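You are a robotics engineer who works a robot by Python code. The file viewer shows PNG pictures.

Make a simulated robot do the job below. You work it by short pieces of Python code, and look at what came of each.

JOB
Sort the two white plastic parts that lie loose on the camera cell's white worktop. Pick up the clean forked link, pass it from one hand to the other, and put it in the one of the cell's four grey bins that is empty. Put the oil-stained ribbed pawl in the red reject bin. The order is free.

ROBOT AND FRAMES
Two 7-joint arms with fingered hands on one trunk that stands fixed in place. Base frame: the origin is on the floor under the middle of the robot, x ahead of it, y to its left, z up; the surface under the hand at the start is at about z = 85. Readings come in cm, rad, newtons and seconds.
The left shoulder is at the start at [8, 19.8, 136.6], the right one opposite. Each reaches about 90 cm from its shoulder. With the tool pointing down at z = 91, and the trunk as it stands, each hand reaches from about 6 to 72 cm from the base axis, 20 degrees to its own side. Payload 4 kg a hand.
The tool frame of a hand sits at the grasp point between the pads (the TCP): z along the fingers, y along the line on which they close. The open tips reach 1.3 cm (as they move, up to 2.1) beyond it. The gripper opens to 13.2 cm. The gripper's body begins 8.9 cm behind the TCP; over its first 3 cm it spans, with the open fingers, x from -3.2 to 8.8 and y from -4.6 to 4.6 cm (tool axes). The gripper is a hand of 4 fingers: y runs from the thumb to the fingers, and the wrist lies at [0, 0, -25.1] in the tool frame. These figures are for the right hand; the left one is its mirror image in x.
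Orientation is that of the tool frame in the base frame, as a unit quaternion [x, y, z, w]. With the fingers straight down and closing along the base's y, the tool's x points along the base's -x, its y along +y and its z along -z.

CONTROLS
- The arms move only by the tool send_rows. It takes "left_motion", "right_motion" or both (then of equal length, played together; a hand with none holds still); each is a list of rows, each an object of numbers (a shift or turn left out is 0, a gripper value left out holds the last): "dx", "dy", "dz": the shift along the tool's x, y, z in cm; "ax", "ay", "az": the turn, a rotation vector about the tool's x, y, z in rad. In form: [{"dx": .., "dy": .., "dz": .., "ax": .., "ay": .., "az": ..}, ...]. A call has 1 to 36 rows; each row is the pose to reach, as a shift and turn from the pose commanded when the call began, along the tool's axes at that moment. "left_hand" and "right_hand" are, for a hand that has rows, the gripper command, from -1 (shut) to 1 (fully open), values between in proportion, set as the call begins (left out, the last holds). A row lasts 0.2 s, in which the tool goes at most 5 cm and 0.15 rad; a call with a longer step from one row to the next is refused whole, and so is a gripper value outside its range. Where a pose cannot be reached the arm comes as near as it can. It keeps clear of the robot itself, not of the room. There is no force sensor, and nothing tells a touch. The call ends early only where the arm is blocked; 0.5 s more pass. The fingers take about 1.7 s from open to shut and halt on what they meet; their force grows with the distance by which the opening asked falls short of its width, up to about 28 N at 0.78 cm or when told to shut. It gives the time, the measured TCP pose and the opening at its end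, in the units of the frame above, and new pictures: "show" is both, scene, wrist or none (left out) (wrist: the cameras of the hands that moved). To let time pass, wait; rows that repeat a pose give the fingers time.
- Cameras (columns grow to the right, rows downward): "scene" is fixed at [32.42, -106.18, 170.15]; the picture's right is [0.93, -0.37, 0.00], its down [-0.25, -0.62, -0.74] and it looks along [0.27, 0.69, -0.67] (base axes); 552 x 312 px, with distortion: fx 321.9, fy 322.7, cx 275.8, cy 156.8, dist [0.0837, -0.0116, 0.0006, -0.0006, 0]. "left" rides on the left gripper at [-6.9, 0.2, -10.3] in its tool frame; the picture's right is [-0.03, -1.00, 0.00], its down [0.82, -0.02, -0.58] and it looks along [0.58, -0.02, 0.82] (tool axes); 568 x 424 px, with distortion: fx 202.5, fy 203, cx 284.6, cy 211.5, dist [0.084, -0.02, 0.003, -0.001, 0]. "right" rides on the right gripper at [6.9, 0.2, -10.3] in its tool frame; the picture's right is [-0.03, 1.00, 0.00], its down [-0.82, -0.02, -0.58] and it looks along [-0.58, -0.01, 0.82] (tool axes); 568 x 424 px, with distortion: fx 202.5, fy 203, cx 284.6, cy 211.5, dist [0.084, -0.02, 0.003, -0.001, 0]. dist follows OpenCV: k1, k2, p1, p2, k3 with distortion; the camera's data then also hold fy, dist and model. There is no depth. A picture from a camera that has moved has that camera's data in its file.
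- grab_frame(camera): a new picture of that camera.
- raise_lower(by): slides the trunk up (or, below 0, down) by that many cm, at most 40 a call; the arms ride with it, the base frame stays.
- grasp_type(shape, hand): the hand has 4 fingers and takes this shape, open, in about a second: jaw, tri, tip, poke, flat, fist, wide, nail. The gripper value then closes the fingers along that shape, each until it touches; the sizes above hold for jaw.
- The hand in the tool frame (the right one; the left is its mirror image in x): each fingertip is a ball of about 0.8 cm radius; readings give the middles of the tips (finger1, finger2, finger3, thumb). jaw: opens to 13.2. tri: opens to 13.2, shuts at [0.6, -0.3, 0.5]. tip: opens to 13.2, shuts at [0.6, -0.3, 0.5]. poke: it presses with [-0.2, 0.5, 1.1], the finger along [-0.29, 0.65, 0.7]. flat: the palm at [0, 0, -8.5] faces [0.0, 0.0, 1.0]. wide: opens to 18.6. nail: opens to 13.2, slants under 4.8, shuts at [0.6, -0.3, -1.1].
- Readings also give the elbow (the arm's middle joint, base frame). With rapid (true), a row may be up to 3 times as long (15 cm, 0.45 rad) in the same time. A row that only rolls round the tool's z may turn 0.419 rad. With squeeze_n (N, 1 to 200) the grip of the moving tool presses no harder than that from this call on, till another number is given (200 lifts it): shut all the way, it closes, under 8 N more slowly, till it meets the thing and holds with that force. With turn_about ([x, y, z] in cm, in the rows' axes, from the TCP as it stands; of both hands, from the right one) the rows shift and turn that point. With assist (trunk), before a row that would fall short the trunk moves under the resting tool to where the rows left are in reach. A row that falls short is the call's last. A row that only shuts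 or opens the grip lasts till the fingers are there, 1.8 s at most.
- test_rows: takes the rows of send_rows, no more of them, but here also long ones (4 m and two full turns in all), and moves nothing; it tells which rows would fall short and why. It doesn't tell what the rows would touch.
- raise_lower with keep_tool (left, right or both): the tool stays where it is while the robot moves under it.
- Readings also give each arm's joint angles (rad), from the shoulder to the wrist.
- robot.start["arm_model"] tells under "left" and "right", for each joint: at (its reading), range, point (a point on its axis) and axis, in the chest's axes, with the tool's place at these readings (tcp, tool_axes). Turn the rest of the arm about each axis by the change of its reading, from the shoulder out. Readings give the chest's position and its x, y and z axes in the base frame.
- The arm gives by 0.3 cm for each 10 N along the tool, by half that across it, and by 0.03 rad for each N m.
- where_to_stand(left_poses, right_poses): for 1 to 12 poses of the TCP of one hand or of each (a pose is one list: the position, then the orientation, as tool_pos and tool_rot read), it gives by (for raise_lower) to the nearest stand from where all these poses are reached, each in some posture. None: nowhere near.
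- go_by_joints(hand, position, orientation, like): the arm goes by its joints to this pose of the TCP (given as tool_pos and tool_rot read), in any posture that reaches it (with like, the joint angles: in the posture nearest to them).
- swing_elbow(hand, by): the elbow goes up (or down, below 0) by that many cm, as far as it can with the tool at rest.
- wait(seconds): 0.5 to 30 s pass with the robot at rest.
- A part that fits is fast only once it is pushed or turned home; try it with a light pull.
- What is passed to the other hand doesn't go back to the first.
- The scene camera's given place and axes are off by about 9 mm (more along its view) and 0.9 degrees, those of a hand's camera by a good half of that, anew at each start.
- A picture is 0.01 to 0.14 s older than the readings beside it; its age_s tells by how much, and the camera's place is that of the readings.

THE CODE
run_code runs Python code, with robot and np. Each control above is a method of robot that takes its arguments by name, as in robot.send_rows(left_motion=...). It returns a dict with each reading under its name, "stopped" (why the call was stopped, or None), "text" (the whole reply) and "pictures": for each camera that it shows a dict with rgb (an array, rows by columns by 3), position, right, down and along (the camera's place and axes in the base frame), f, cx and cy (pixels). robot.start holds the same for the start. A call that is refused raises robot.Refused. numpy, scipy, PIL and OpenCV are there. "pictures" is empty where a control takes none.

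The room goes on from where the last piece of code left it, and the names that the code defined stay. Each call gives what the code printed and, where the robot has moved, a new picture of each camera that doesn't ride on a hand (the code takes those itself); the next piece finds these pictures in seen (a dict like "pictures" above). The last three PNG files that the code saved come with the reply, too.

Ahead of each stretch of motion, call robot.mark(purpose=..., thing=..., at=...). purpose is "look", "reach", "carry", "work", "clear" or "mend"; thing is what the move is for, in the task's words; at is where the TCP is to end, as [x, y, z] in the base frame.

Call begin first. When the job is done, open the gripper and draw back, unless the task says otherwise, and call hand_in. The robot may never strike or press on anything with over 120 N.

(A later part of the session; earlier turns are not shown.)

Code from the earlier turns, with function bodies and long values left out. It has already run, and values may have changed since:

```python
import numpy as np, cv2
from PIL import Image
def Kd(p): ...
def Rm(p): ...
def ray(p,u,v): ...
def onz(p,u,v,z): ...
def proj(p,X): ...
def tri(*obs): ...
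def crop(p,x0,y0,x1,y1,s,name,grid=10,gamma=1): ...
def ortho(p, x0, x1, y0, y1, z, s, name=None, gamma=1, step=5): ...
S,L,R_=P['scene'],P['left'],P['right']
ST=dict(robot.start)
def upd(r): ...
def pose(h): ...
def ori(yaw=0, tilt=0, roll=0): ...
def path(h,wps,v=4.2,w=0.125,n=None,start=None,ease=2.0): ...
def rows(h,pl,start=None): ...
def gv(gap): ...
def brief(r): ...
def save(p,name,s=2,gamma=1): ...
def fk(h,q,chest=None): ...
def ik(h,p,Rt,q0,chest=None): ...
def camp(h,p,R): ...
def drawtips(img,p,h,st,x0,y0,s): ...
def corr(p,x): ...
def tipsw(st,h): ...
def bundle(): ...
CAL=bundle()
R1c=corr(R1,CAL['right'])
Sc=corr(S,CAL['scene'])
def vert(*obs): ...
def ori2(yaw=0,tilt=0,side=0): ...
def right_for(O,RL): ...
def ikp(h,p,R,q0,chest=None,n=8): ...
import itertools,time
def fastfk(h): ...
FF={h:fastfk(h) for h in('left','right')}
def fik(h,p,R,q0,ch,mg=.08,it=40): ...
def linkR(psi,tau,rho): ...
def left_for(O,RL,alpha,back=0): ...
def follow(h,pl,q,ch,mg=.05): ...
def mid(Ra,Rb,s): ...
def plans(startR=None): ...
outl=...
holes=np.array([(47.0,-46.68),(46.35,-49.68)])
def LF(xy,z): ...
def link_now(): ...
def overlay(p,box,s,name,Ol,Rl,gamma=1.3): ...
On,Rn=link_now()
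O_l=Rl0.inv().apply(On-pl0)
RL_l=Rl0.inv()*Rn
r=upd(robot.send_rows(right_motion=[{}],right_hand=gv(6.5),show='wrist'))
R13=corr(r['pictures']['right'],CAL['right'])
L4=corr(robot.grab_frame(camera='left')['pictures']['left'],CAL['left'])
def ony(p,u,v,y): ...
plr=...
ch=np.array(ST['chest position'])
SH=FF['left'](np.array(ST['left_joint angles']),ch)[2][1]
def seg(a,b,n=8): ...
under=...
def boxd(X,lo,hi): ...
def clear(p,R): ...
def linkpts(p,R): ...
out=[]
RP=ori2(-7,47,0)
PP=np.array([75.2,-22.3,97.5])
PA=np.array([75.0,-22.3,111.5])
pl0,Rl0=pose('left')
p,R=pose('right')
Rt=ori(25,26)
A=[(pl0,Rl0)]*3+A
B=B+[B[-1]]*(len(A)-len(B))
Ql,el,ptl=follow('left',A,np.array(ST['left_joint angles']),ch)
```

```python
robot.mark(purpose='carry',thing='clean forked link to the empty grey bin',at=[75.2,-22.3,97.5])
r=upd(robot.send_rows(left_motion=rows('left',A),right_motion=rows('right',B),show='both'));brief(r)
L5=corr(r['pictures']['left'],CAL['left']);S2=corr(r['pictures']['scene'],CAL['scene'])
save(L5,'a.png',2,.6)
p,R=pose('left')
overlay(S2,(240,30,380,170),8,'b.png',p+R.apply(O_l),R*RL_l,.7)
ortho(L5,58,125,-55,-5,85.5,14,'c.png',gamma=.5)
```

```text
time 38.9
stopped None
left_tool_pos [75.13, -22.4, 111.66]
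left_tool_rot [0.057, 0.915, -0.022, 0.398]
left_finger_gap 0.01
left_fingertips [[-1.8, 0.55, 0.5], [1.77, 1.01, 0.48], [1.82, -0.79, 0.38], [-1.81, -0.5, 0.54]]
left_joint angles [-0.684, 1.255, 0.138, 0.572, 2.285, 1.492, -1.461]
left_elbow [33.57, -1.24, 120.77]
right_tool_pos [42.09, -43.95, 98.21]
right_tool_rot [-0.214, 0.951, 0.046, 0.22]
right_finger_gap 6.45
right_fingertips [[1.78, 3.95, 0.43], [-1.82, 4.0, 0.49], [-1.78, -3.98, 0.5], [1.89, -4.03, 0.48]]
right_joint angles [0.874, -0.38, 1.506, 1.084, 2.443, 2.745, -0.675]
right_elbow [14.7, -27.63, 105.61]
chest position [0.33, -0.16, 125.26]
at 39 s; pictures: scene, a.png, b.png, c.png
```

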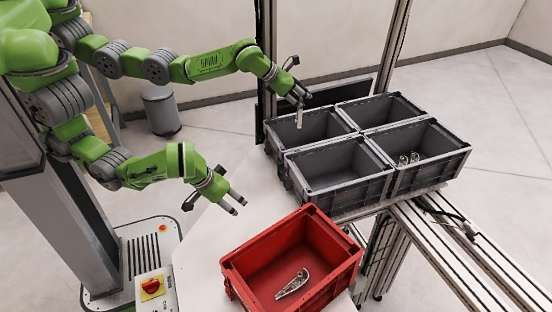

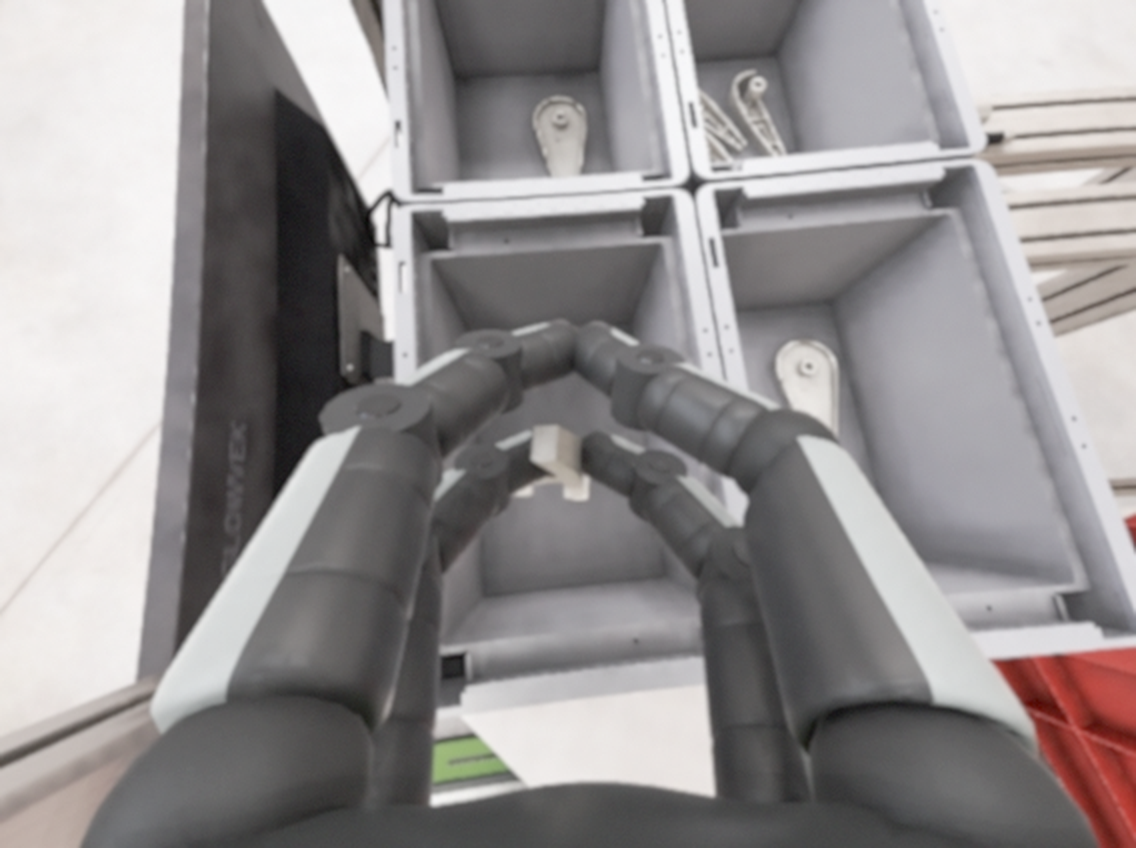

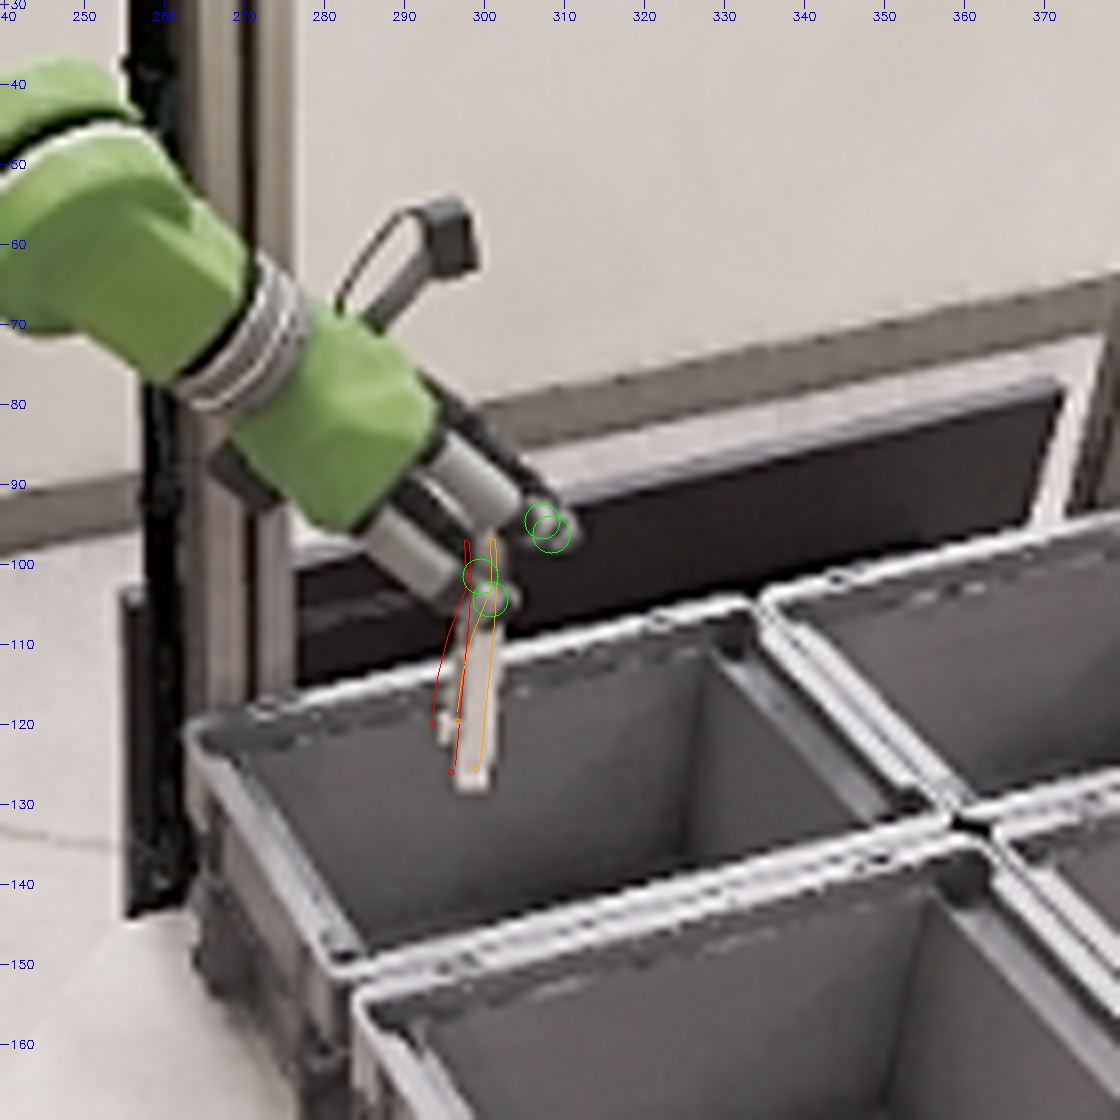

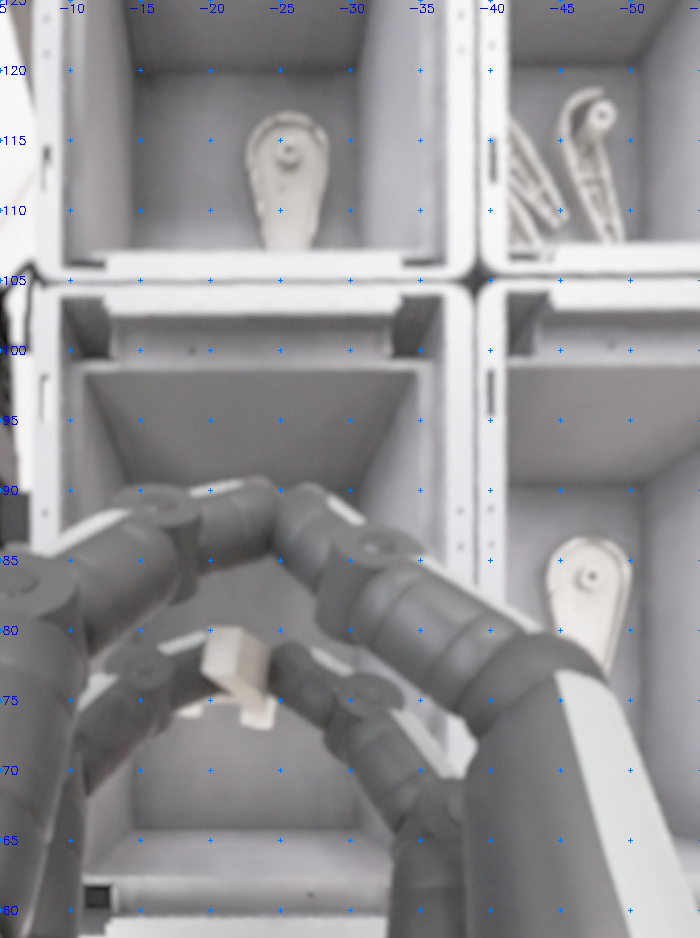

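```python
p,R=pose('left')
def on_tool_y(pic,u,v,yt):
    o,d=ray(pic,u,v);o=R.inv().apply(o-p);d=R.inv().apply(d);return (o+d*(yt-o[1])/d[1]).round(1)
print('box',on_tool_y(S2,272.5,93,-.9),on_tool_y(S2,265.5,87,-.9),'palm',on_tool_y(S2,282,96,-4.4),'flange',on_tool_y(S2,264,80,-1))
print('rim outer',onz(L5,300,348,99.6),'rim inner',onz(L5,300,332.5,99.6),'ledge',onz(L5,300,315,97.5))
print('cross',tri((L5,346,92.5),(R1c,289.5,233.5),(Sc,361,132.3)))
print('floor corner',tri((L5,416.5,150.5),(R1c,225,186)))
print(p,clear(PP,RP))
pl=path('left',[((75.2,-22.3,104),RP),(PP,RP)],v=2.8,ease=2.5);print(len(pl),robot.test_rows(left_motion=rows('left',pl))['text'])
```

```text
box [  4.2  -0.9 -10.9] [  3.9  -0.9 -14.2] palm [ 2.2 -4.4 -9.7] flange [  2.4  -1.  -16.2]
rim outer [ 62.99708638 -22.88996865  99.6       ] rim inner [ 64.35429214 -23.04953302  99.6       ] ledge [ 65.39107613 -23.3943704   97.5       ]
cross (array([ 93.40719429, -32.52724132,  99.35127849]), [0.34, 0.22, 0.31])
floor corner (array([ 90.17453523, -50.83014614,  85.77204092]), [0.07, 0.07])
[ 75.13 -22.4  111.66] [np.float64(1.3), np.float64(2.1), np.float64(1.6), np.float64(3.4)]
8 every row is in reach
left fingertips at the last pose, as now bent (base frame): [[76.8, -22.0, 98.5], [74.4, -21.2, 95.8], [74.1, -23.0, 95.9], [76.6, -23.0, 98.5]]
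at 39 s; pictures: scene
```

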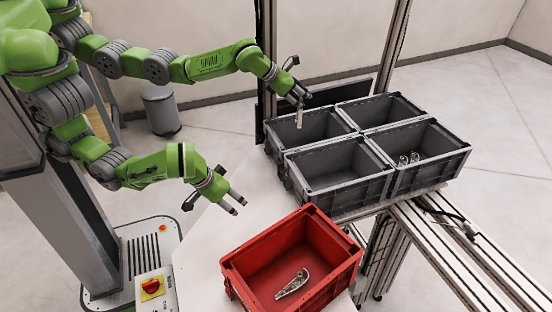

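```python
RP2=ori2(-7,50,0);PP2=np.array([75.8,-22.3,97.25]);print(clear(PP2,RP2),linkpts(PP2,RP2)[:,2].min())
pl=path('left',[((75.7,-22.3,104),RP2),(PP2,RP2)],v=2.8,ease=2.5)
t=robot.test_rows(left_motion=rows('left',pl))['text'];print(t)
if t.startswith('every row'):
    r=upd(robot.send_rows(left_motion=rows('left',pl),show='both'));brief(r)
    L6=corr(r['pictures']['left'],CAL['left']);S3=corr(r['pictures']['scene'],CAL['scene'])
    save(L6,'a.png',2,.7);crop(S3,230,60,380,190,7,'b.png',gamma=.7)
    p,R=pose('left');print(linkpts(p,R)[:,2].min(),clear(p,R))
```

```text
[np.float64(0.5), np.float64(1.9), np.float64(1.6), np.float64(3.4)] 85.76308048460793
every row is in reach
left fingertips at the last pose, as now bent (base frame): [[77.3, -22.0, 98.3], [75.1, -21.2, 95.5], [74.8, -23.0, 95.6], [77.2, -23.0, 98.3]]
time 41.0
stopped None
left_tool_pos [75.89, -22.19, 97.2]
left_tool_rot [0.056, 0.905, -0.025, 0.421]
left_finger_gap 0.01
left_fingertips [[-1.8, 0.55, 0.5], [1.77, 1.01, 0.48], [1.82, -0.79, 0.38], [-1.81, -0.5, 0.54]]
left_joint angles [-0.682, 1.124, -0.01, 0.567, 2.314, 1.122, -1.173]
left_elbow [32.81, -0.19, 113.74]
right_tool_pos [42.1, -43.93, 98.22]
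right_tool_rot [-0.214, 0.951, 0.046, 0.22]
right_finger_gap 6.45
right_fingertips [[1.78, 3.95, 0.43], [-1.82, 4.0, 0.49], [-1.78, -3.98, 0.5], [1.89, -4.03, 0.48]]
right_joint angles [0.874, -0.379, 1.506, 1.084, 2.443, 2.745, -0.675]
right_elbow [14.7, -27.63, 105.61]
chest position [0.33, -0.15, 125.26]
85.71338159010998 [np.float64(0.5), np.float64(1.9), np.float64(1.5), np.float64(3.5)]
at 41 s; pictures: scene, a.png, b.png
```

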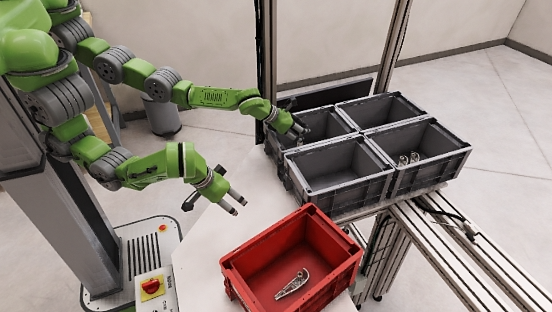

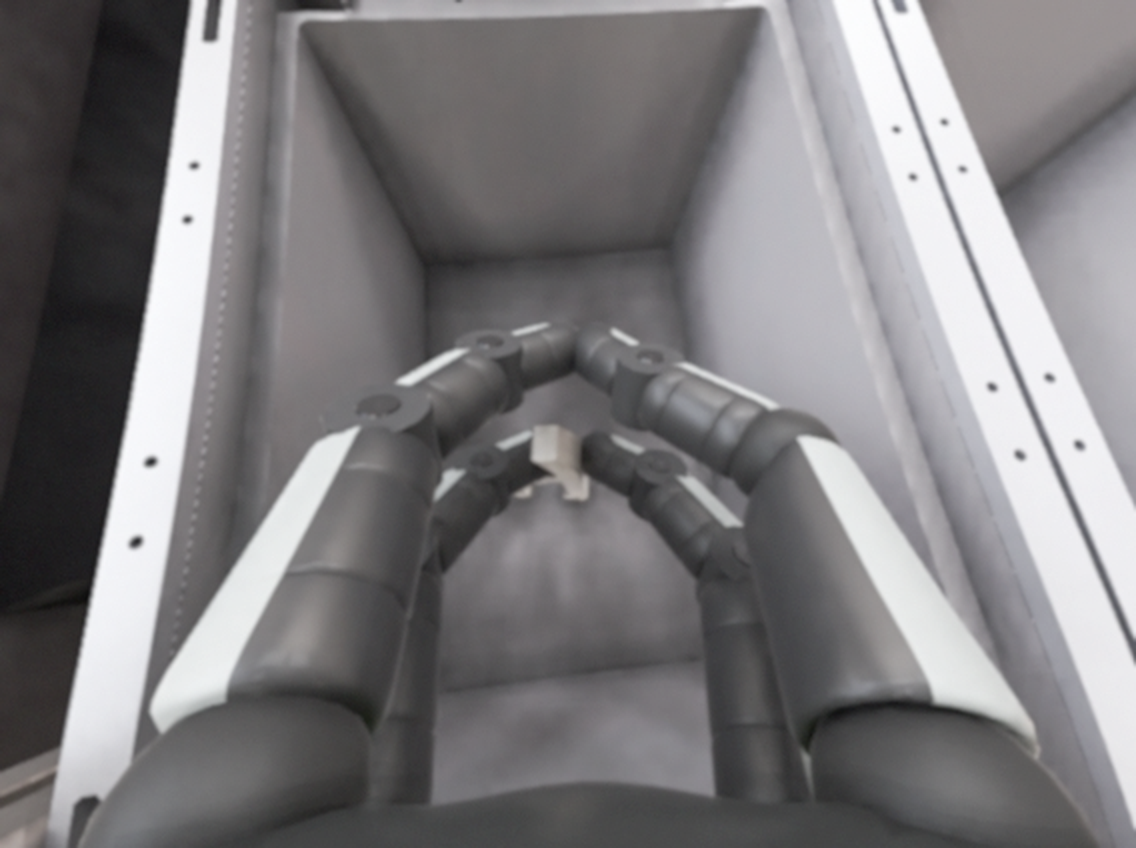

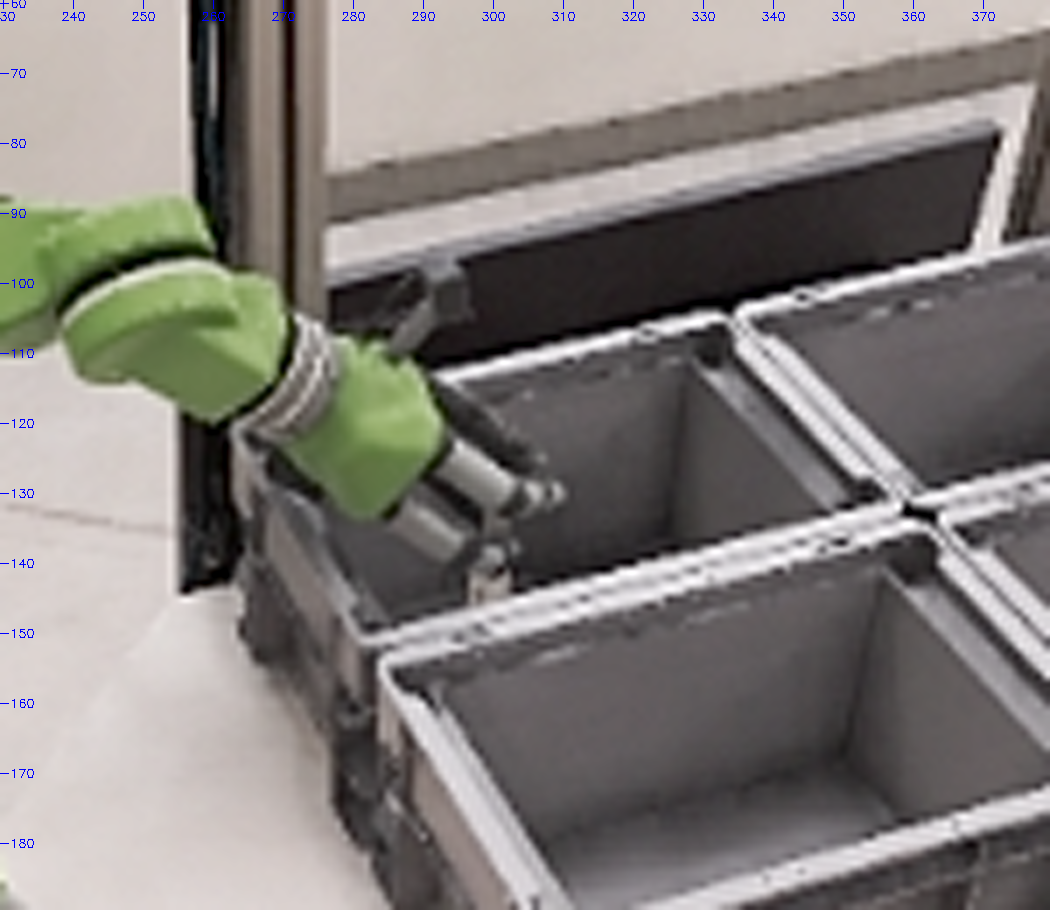

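```python
robot.mark(purpose='clear',thing='clean forked link in the empty grey bin',at=[56,-25,111])
r=upd(robot.send_rows(left_motion=[{}],left_hand=gv(5.0),show='wrist'));brief(r)
L7=corr(r['pictures']['left'],CAL['left']);save(L7,'a.png',2,.7)
p,R=pose('left')
plo=path('left',[((73.5,-22.2,102),R),((67,-22.5,108.5),ori2(-7,46,0)),((54,-23,111),ori2(-7,35,0))],v=3.8)
print(len(plo),robot.test_rows(left_motion=rows('left',plo))['text'])
for a,Ra in plo: print(a.round(1),clear(a,Ra),np.linalg.norm((a-Ra.apply([0,0,25.1]))[:2]-[63.5,-9]).round(1))
```

```text
time 42.0
stopped None
left_tool_pos [75.89, -22.19, 97.23]
left_tool_rot [0.056, 0.905, -0.026, 0.421]
left_finger_gap 5.07
left_fingertips [[-1.7, 3.24, 0.54], [1.8, 3.27, 0.52], [1.77, -3.29, 0.48], [-1.79, -3.33, 0.51]]
left_joint angles [-0.682, 1.124, -0.01, 0.567, 2.314, 1.124, -1.175]
left_elbow [32.81, -0.19, 113.74]
right_tool_pos [42.1, -43.94, 98.22]
right_tool_rot [-0.214, 0.951, 0.046, 0.22]
right_finger_gap 6.45
right_fingertips [[1.78, 3.95, 0.43], [-1.82, 4.0, 0.49], [-1.78, -3.98, 0.5], [1.89, -4.03, 0.48]]
right_joint angles [0.874, -0.379, 1.506, 1.084, 2.443, 2.745, -0.675]
right_elbow [14.7, -27.63, 105.61]
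chest position [0.33, -0.15, 125.26]
10 every row is in reach
left fingertips at the last pose, as now bent (base frame): [[56.0, -19.9, 111.5], [53.0, -19.6, 109.5], [52.2, -26.1, 109.5], [55.1, -26.5, 111.6]]
[ 75.6 -22.2  98. ] [np.float64(1.3), np.float64(2.4), np.float64(1.5), np.float64(3.5)] 12.9
[ 74.5 -22.2 100.4] [np.float64(3.4), np.float64(3.5), np.float64(2.1), np.float64(3.8)] 13.5
[ 72.6 -22.2 103.4] [np.float64(4.6), np.float64(4.9), np.float64(4.3), np.float64(5.5)] 14.6
[ 70.3 -22.3 106.1] [np.float64(5.6), np.float64(6.0), np.float64(6.4), np.float64(7.0)] 16.0
[ 67.6 -22.5 108.2] [np.float64(6.3), np.float64(7.6), np.float64(8.1), np.float64(8.4)] 17.9
[ 64.3 -22.6 109.4] [np.float64(7.5), np.float64(8.9), np.float64(9.2), np.float64(9.3)] 19.9
[ 60.9 -22.7 110.3] [np.float64(9.2), np.float64(10.5), np.float64(10.6), np.float64(10.8)] 22.1
[ 57.5 -22.9 110.8] [np.float64(11.5), np.float64(12.6), np.float64(12.7), np.float64(13.0)] 24.4
[ 54.9 -23.  111. ] [np.float64(13.5), np.float64(14.5), np.float64(14.5), np.float64(14.6)] 26.2
[ 54. -23. 111.] [np.float64(13.9), np.float64(15.1), np.float64(15.2), np.float64(14.9)] 26.8
at 42 s; pictures: scene, a.png
```

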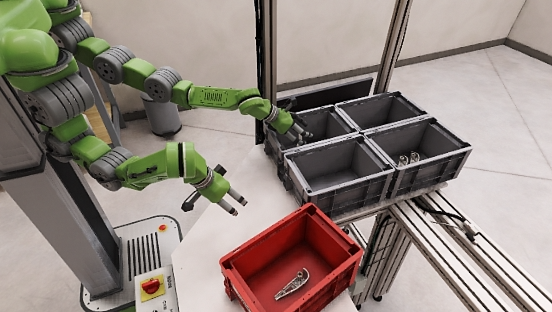

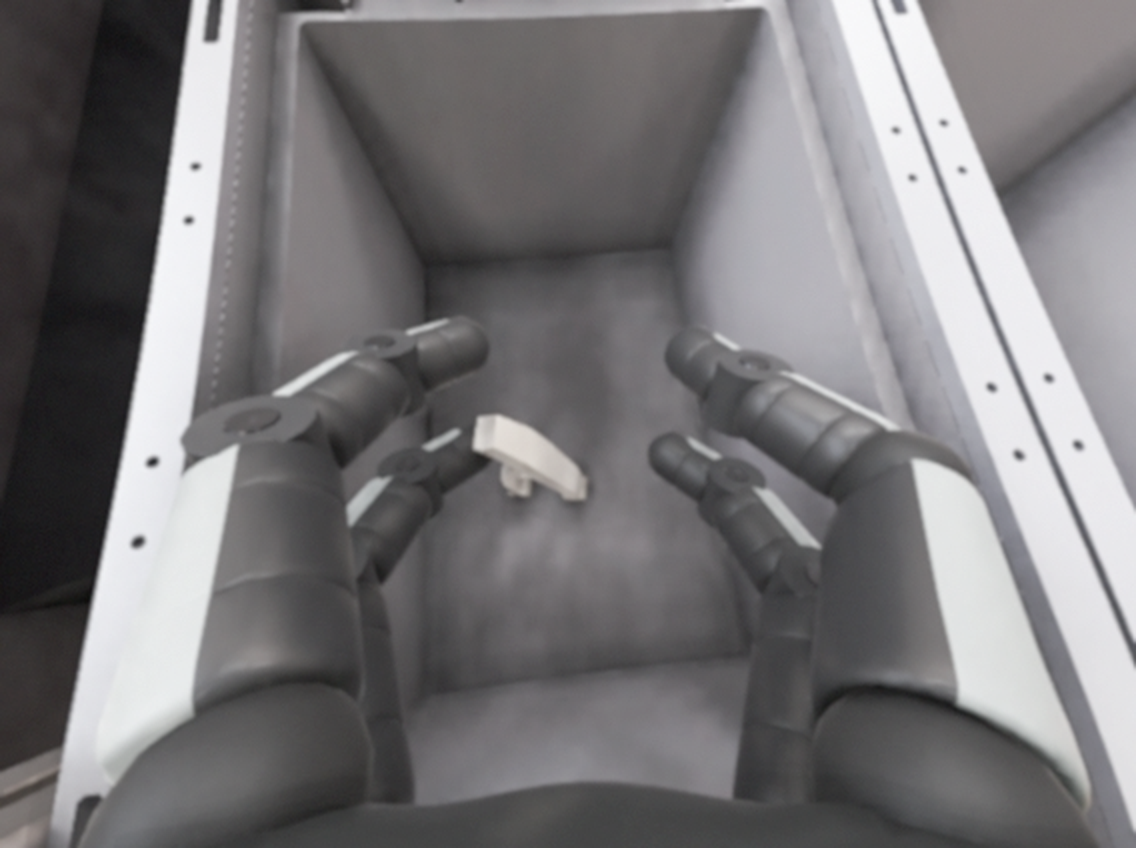

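```python
L8=corr(robot.grab_frame(camera='left')['pictures']['left'],CAL['left']);crop(L8,190,140,380,290,6,'a.png',gamma=.7)
```

```text
at 42 s; pictures: a.png
```

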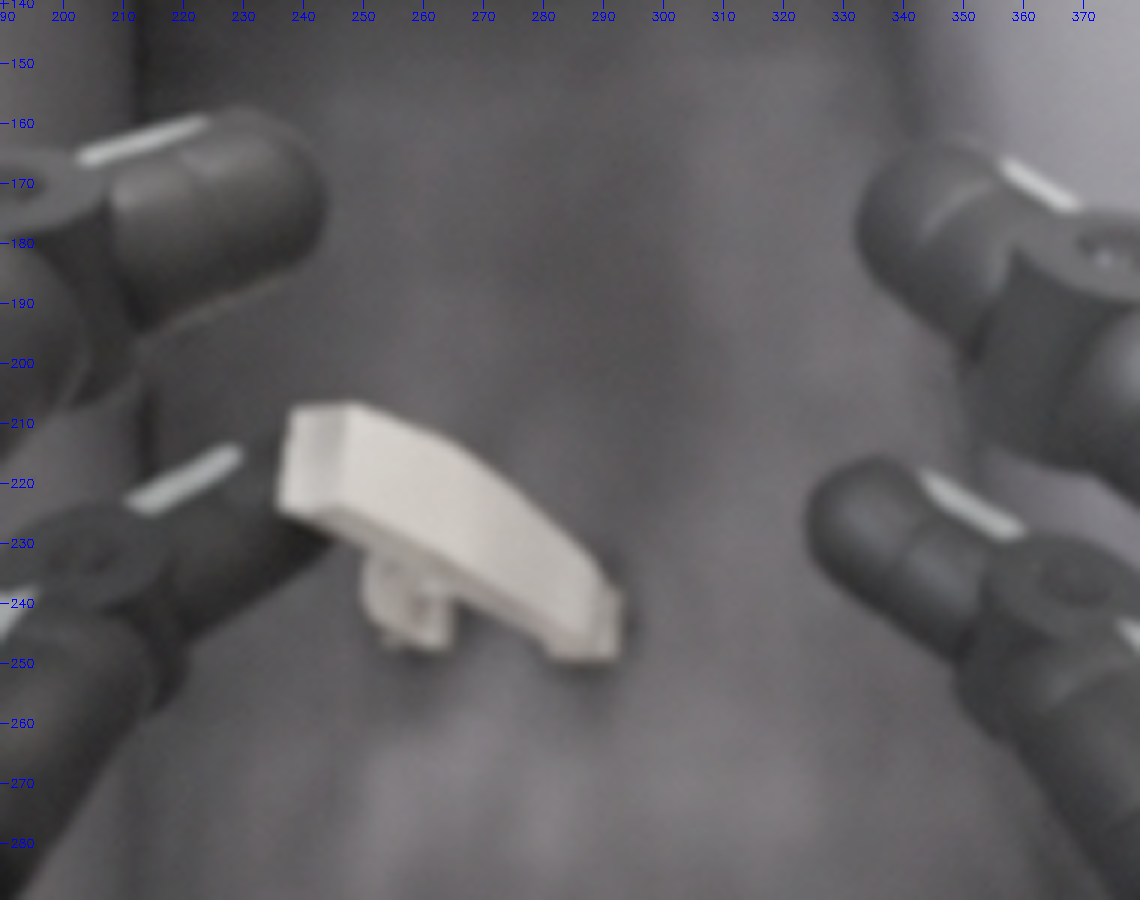

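```python
p,R=pose('left')
robot.mark(purpose='clear',thing='clean forked link in the empty grey bin',at=[59,-22.7,111])
first=[(p+np.array([-.62,0,.78])*s,R) for s in (0.2,0.6,1.3,2.3,3.7)]
plo=first+path('left',[((68,-22.4,107.5),ori2(-7,47,0)),((59,-22.7,111),ori2(-7,41,0))],v=3.5,start=first[-1],ease=1.5)
t=robot.test_rows(left_motion=rows('left',plo))['text'];print(len(plo),t)
r=upd(robot.send_rows(left_motion=rows('left',plo),left_hand=gv(6.2),show='both'));brief(r)
L9=corr(r['pictures']['left'],CAL['left']);S4=corr(r['pictures']['scene'],CAL['scene'])
save(L9,'a.png',2,.7);save(S4,'b.png',3,.8)
d=np.abs(S4['rgb'].astype(int)-S['rgb'].astype(int)).max(2).astype(np.uint8)
Image.fromarray(np.clip(d.astype(int)*3,0,255).astype(np.uint8)).resize((1104,624)).save('c.png')
```

```text
12 every row is in reach
left fingertips at the last pose, as now bent (base frame): [[60.9, -19.6, 111.7], [58.2, -19.3, 109.4], [57.4, -25.9, 109.4], [60.1, -26.2, 111.8]]
time 44.9
stopped None
left_tool_pos [58.84, -22.71, 110.98]
left_tool_rot [0.057, 0.934, -0.024, 0.352]
left_finger_gap 6.17
left_fingertips [[-1.79, 3.83, 0.4], [1.85, 3.86, 0.56], [1.77, -3.88, 0.49], [-1.76, -3.9, 0.52]]
left_joint angles [-0.864, 0.7, 0.621, 1.005, 1.936, 2.145, -1.789]
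left_elbow [26.26, -1.16, 111.75]
right_tool_pos [42.12, -43.93, 98.22]
right_tool_rot [-0.214, 0.951, 0.046, 0.22]
right_finger_gap 6.45
right_fingertips [[1.78, 3.95, 0.43], [-1.82, 4.0, 0.49], [-1.78, -3.98, 0.5], [1.89, -4.03, 0.48]]
right_joint angles [0.873, -0.377, 1.504, 1.082, 2.443, 2.744, -0.674]
right_elbow [14.81, -27.92, 105.74]
chest position [0.3, -0.28, 125.14]
at 45 s; pictures: scene, a.png, b.png, c.png
```

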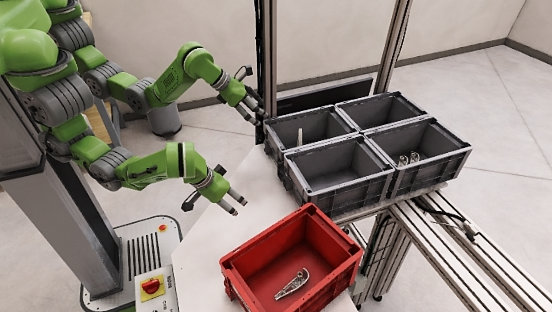

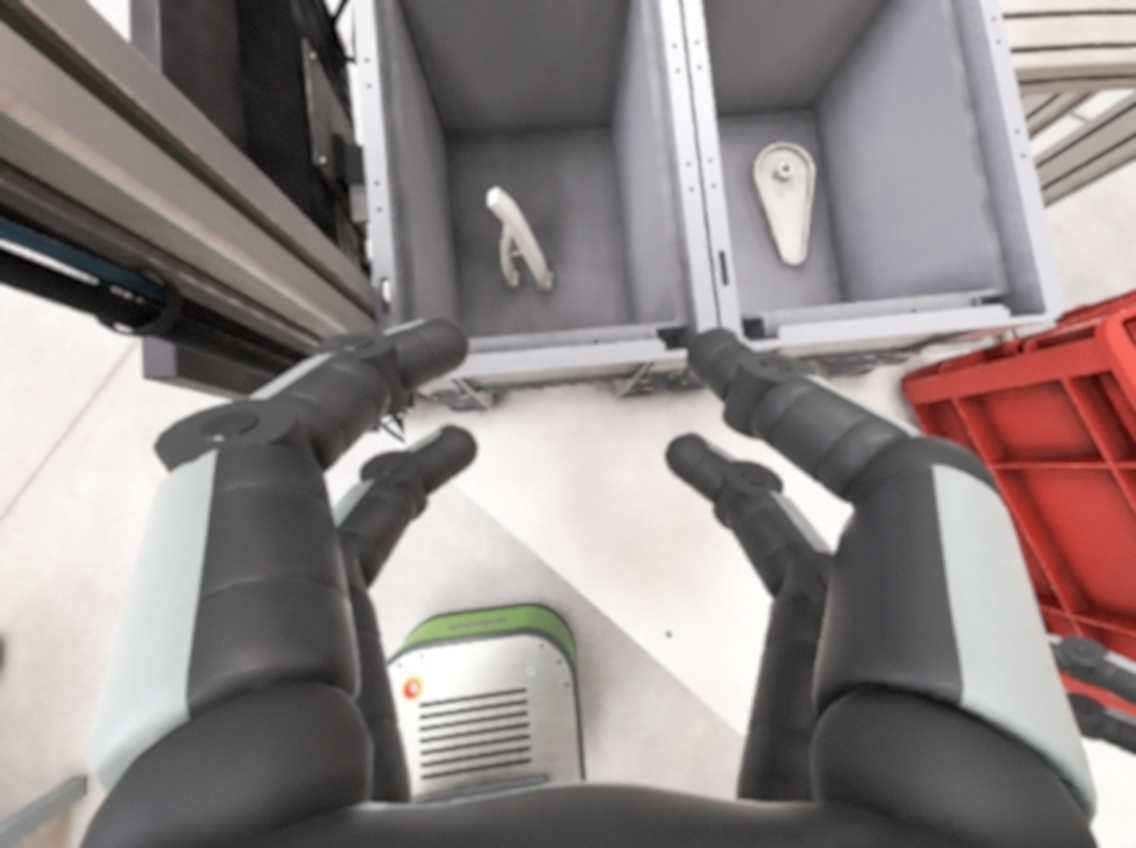

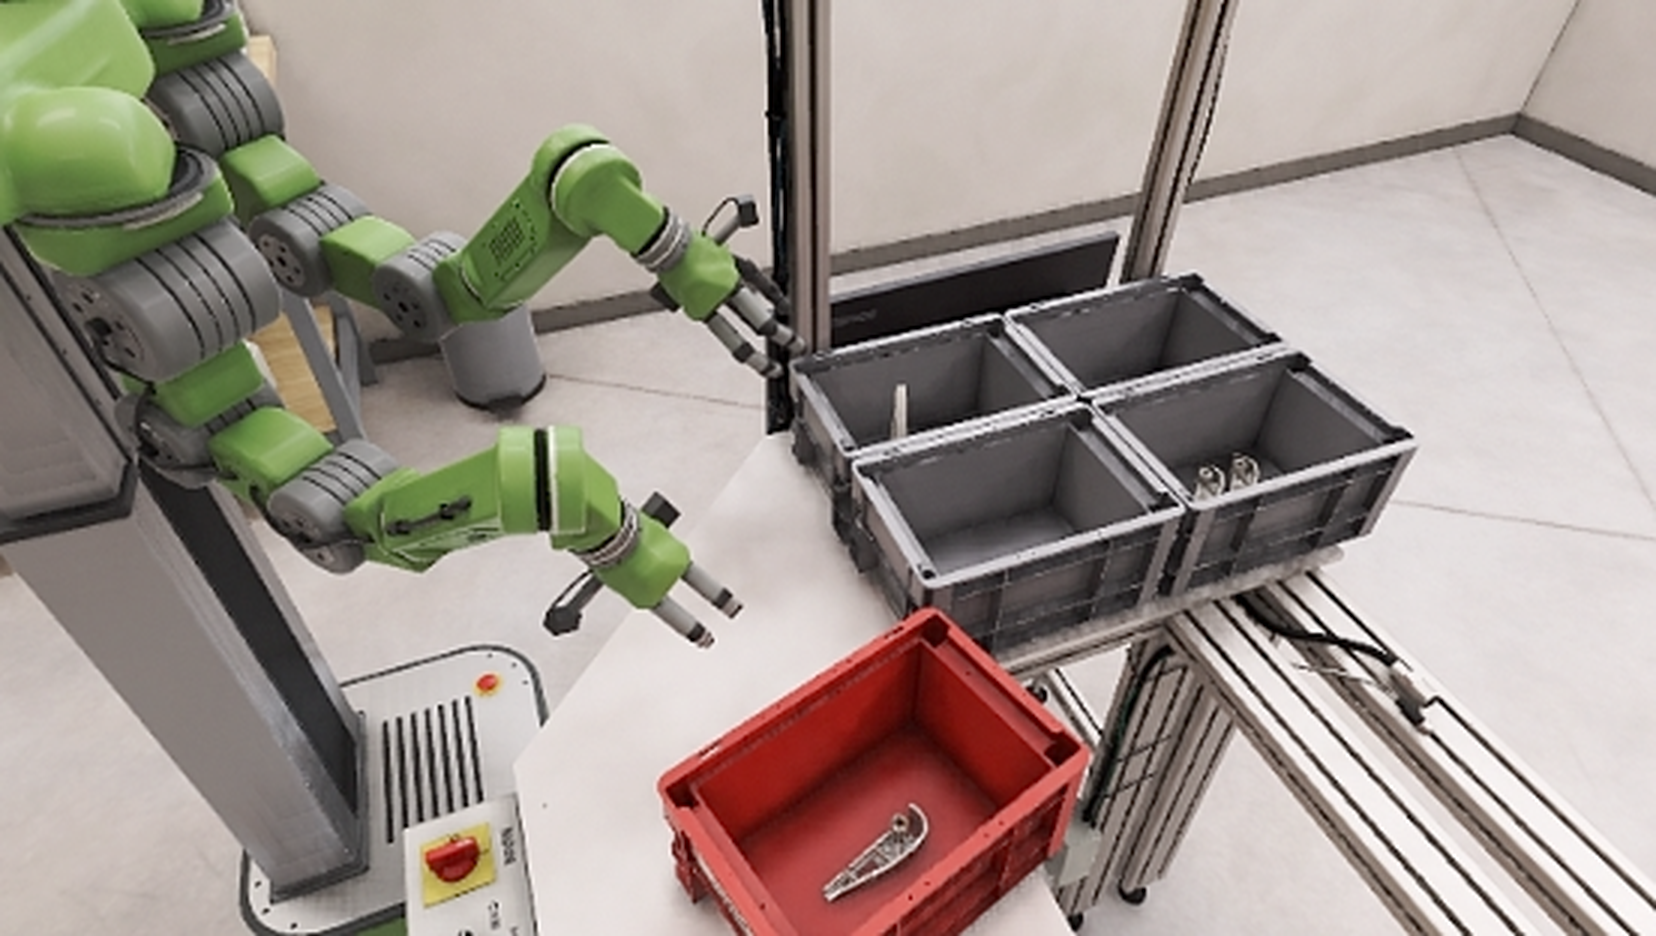

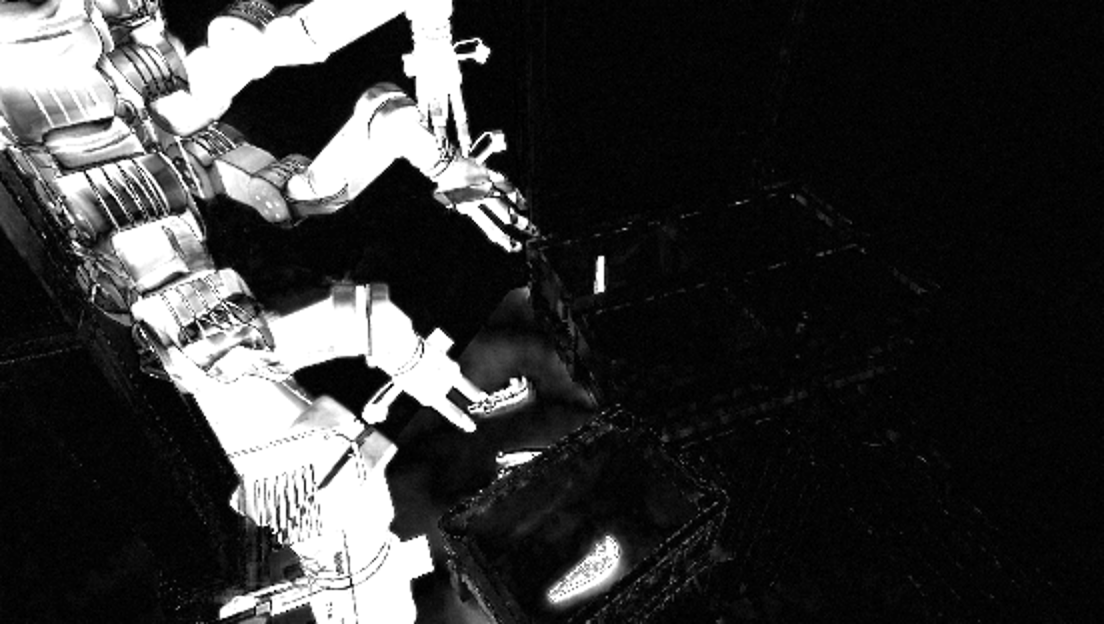

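```python
La=corr(robot.grab_frame(camera='left')['pictures']['left'],CAL['left'])
r=upd(robot.wait(seconds=3))
Lb=corr(robot.grab_frame(camera='left')['pictures']['left'],CAL['left']);Sb=corr(robot.grab_frame(camera='scene')['pictures']['scene'],CAL['scene'])
A_=crop(La,215,70,315,170,6,'a.png',gamma=.8);B_=crop(Lb,215,70,315,170,6,'a.png',gamma=.8)
Image.fromarray(np.hstack([A_,B_])).save('a.png')
crop(Sb,270,110,340,165,12,'b.png',gamma=.8)
def cen(p):
    g=p['rgb'][85:150,235:285].mean(2);m=g>(g.max()+np.median(g))/2;return np.argwhere(m).mean(0).round(2),m.sum()
print(cen(L9),cen(La),cen(Lb))
print('top',tri((Lb,247.5,98),(Sb,300.5,128.5)),'feet',onz(Lb,256,142,85.8).round(1),onz(Lb,272,143,85.8).round(1))
```

```text
(array([25.44, 21.09]), np.int64(331)) (array([24.62, 20.83]), np.int64(301)) (array([24.14, 20.89]), np.int64(298))
top (array([ 76.08181301, -19.59316058,  96.6961758 ]), [0.27, 0.27]) feet [ 74.7 -19.5  85.8] [ 74.3 -22.5  85.8]
at 48 s; pictures: scene, a.png, b.png
```

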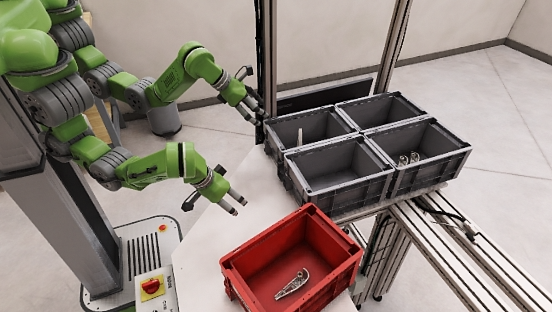

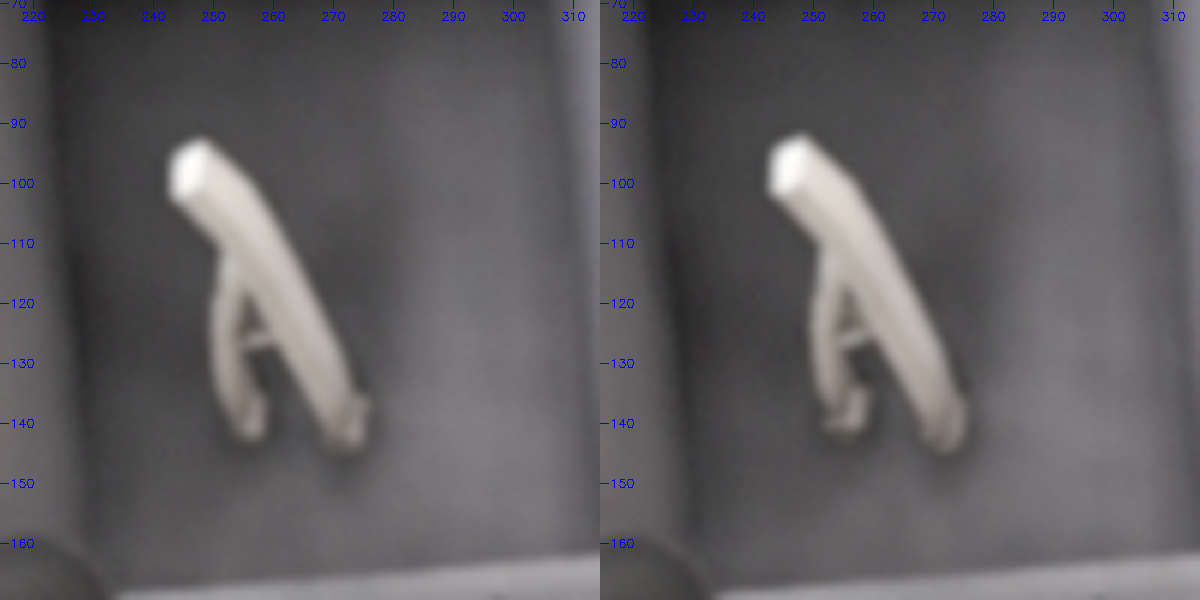

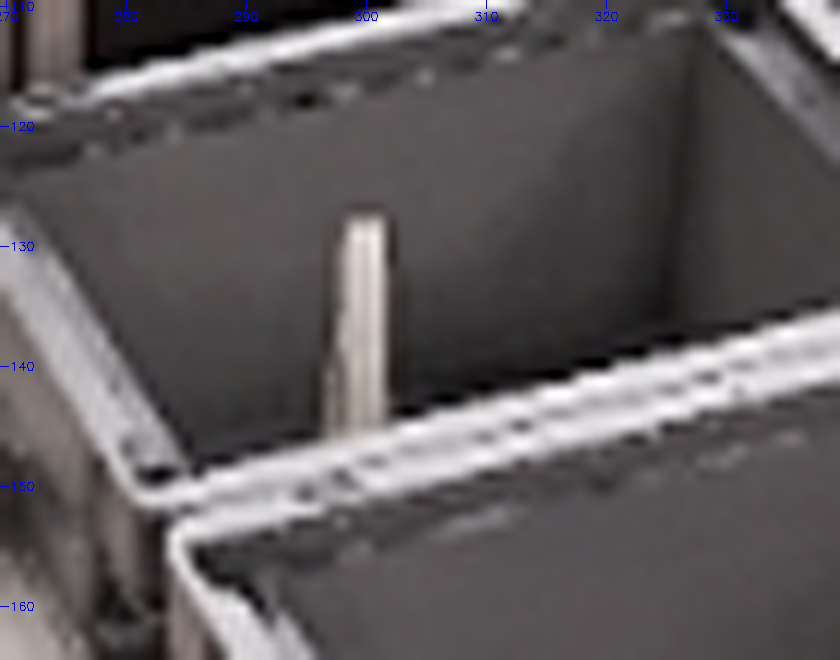

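```python
r=upd(robot.wait(seconds=10))
Lc_=corr(robot.grab_frame(camera='left')['pictures']['left'],CAL['left'])
print(cen(Lb),cen(Lc_));save(Lc_,'a.png',2,.7)
```

```text
(array([24.14, 20.89]), np.int64(298)) (array([24.22, 20.88]), np.int64(300))
at 58 s; pictures: scene, a.png
```

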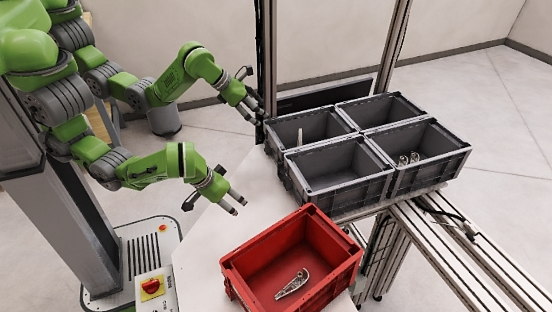

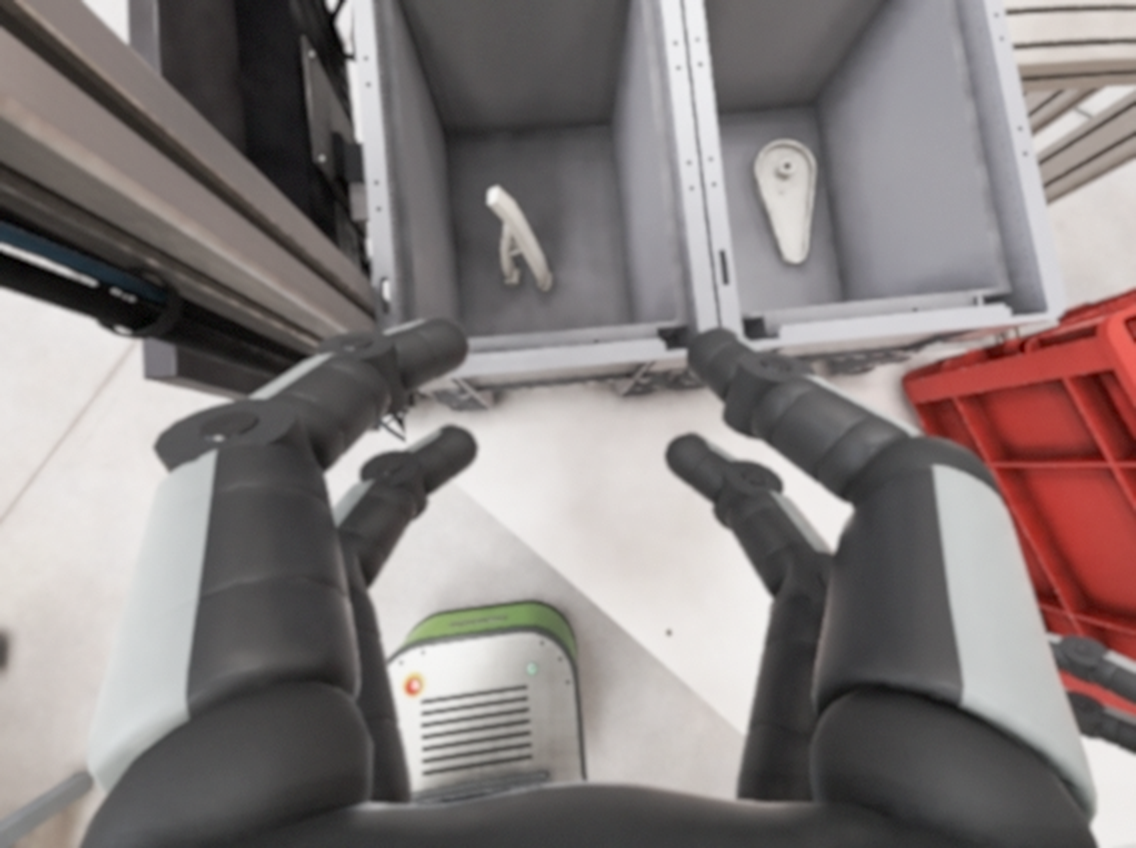

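Request:
hand_in()

```text
Handed in.
```

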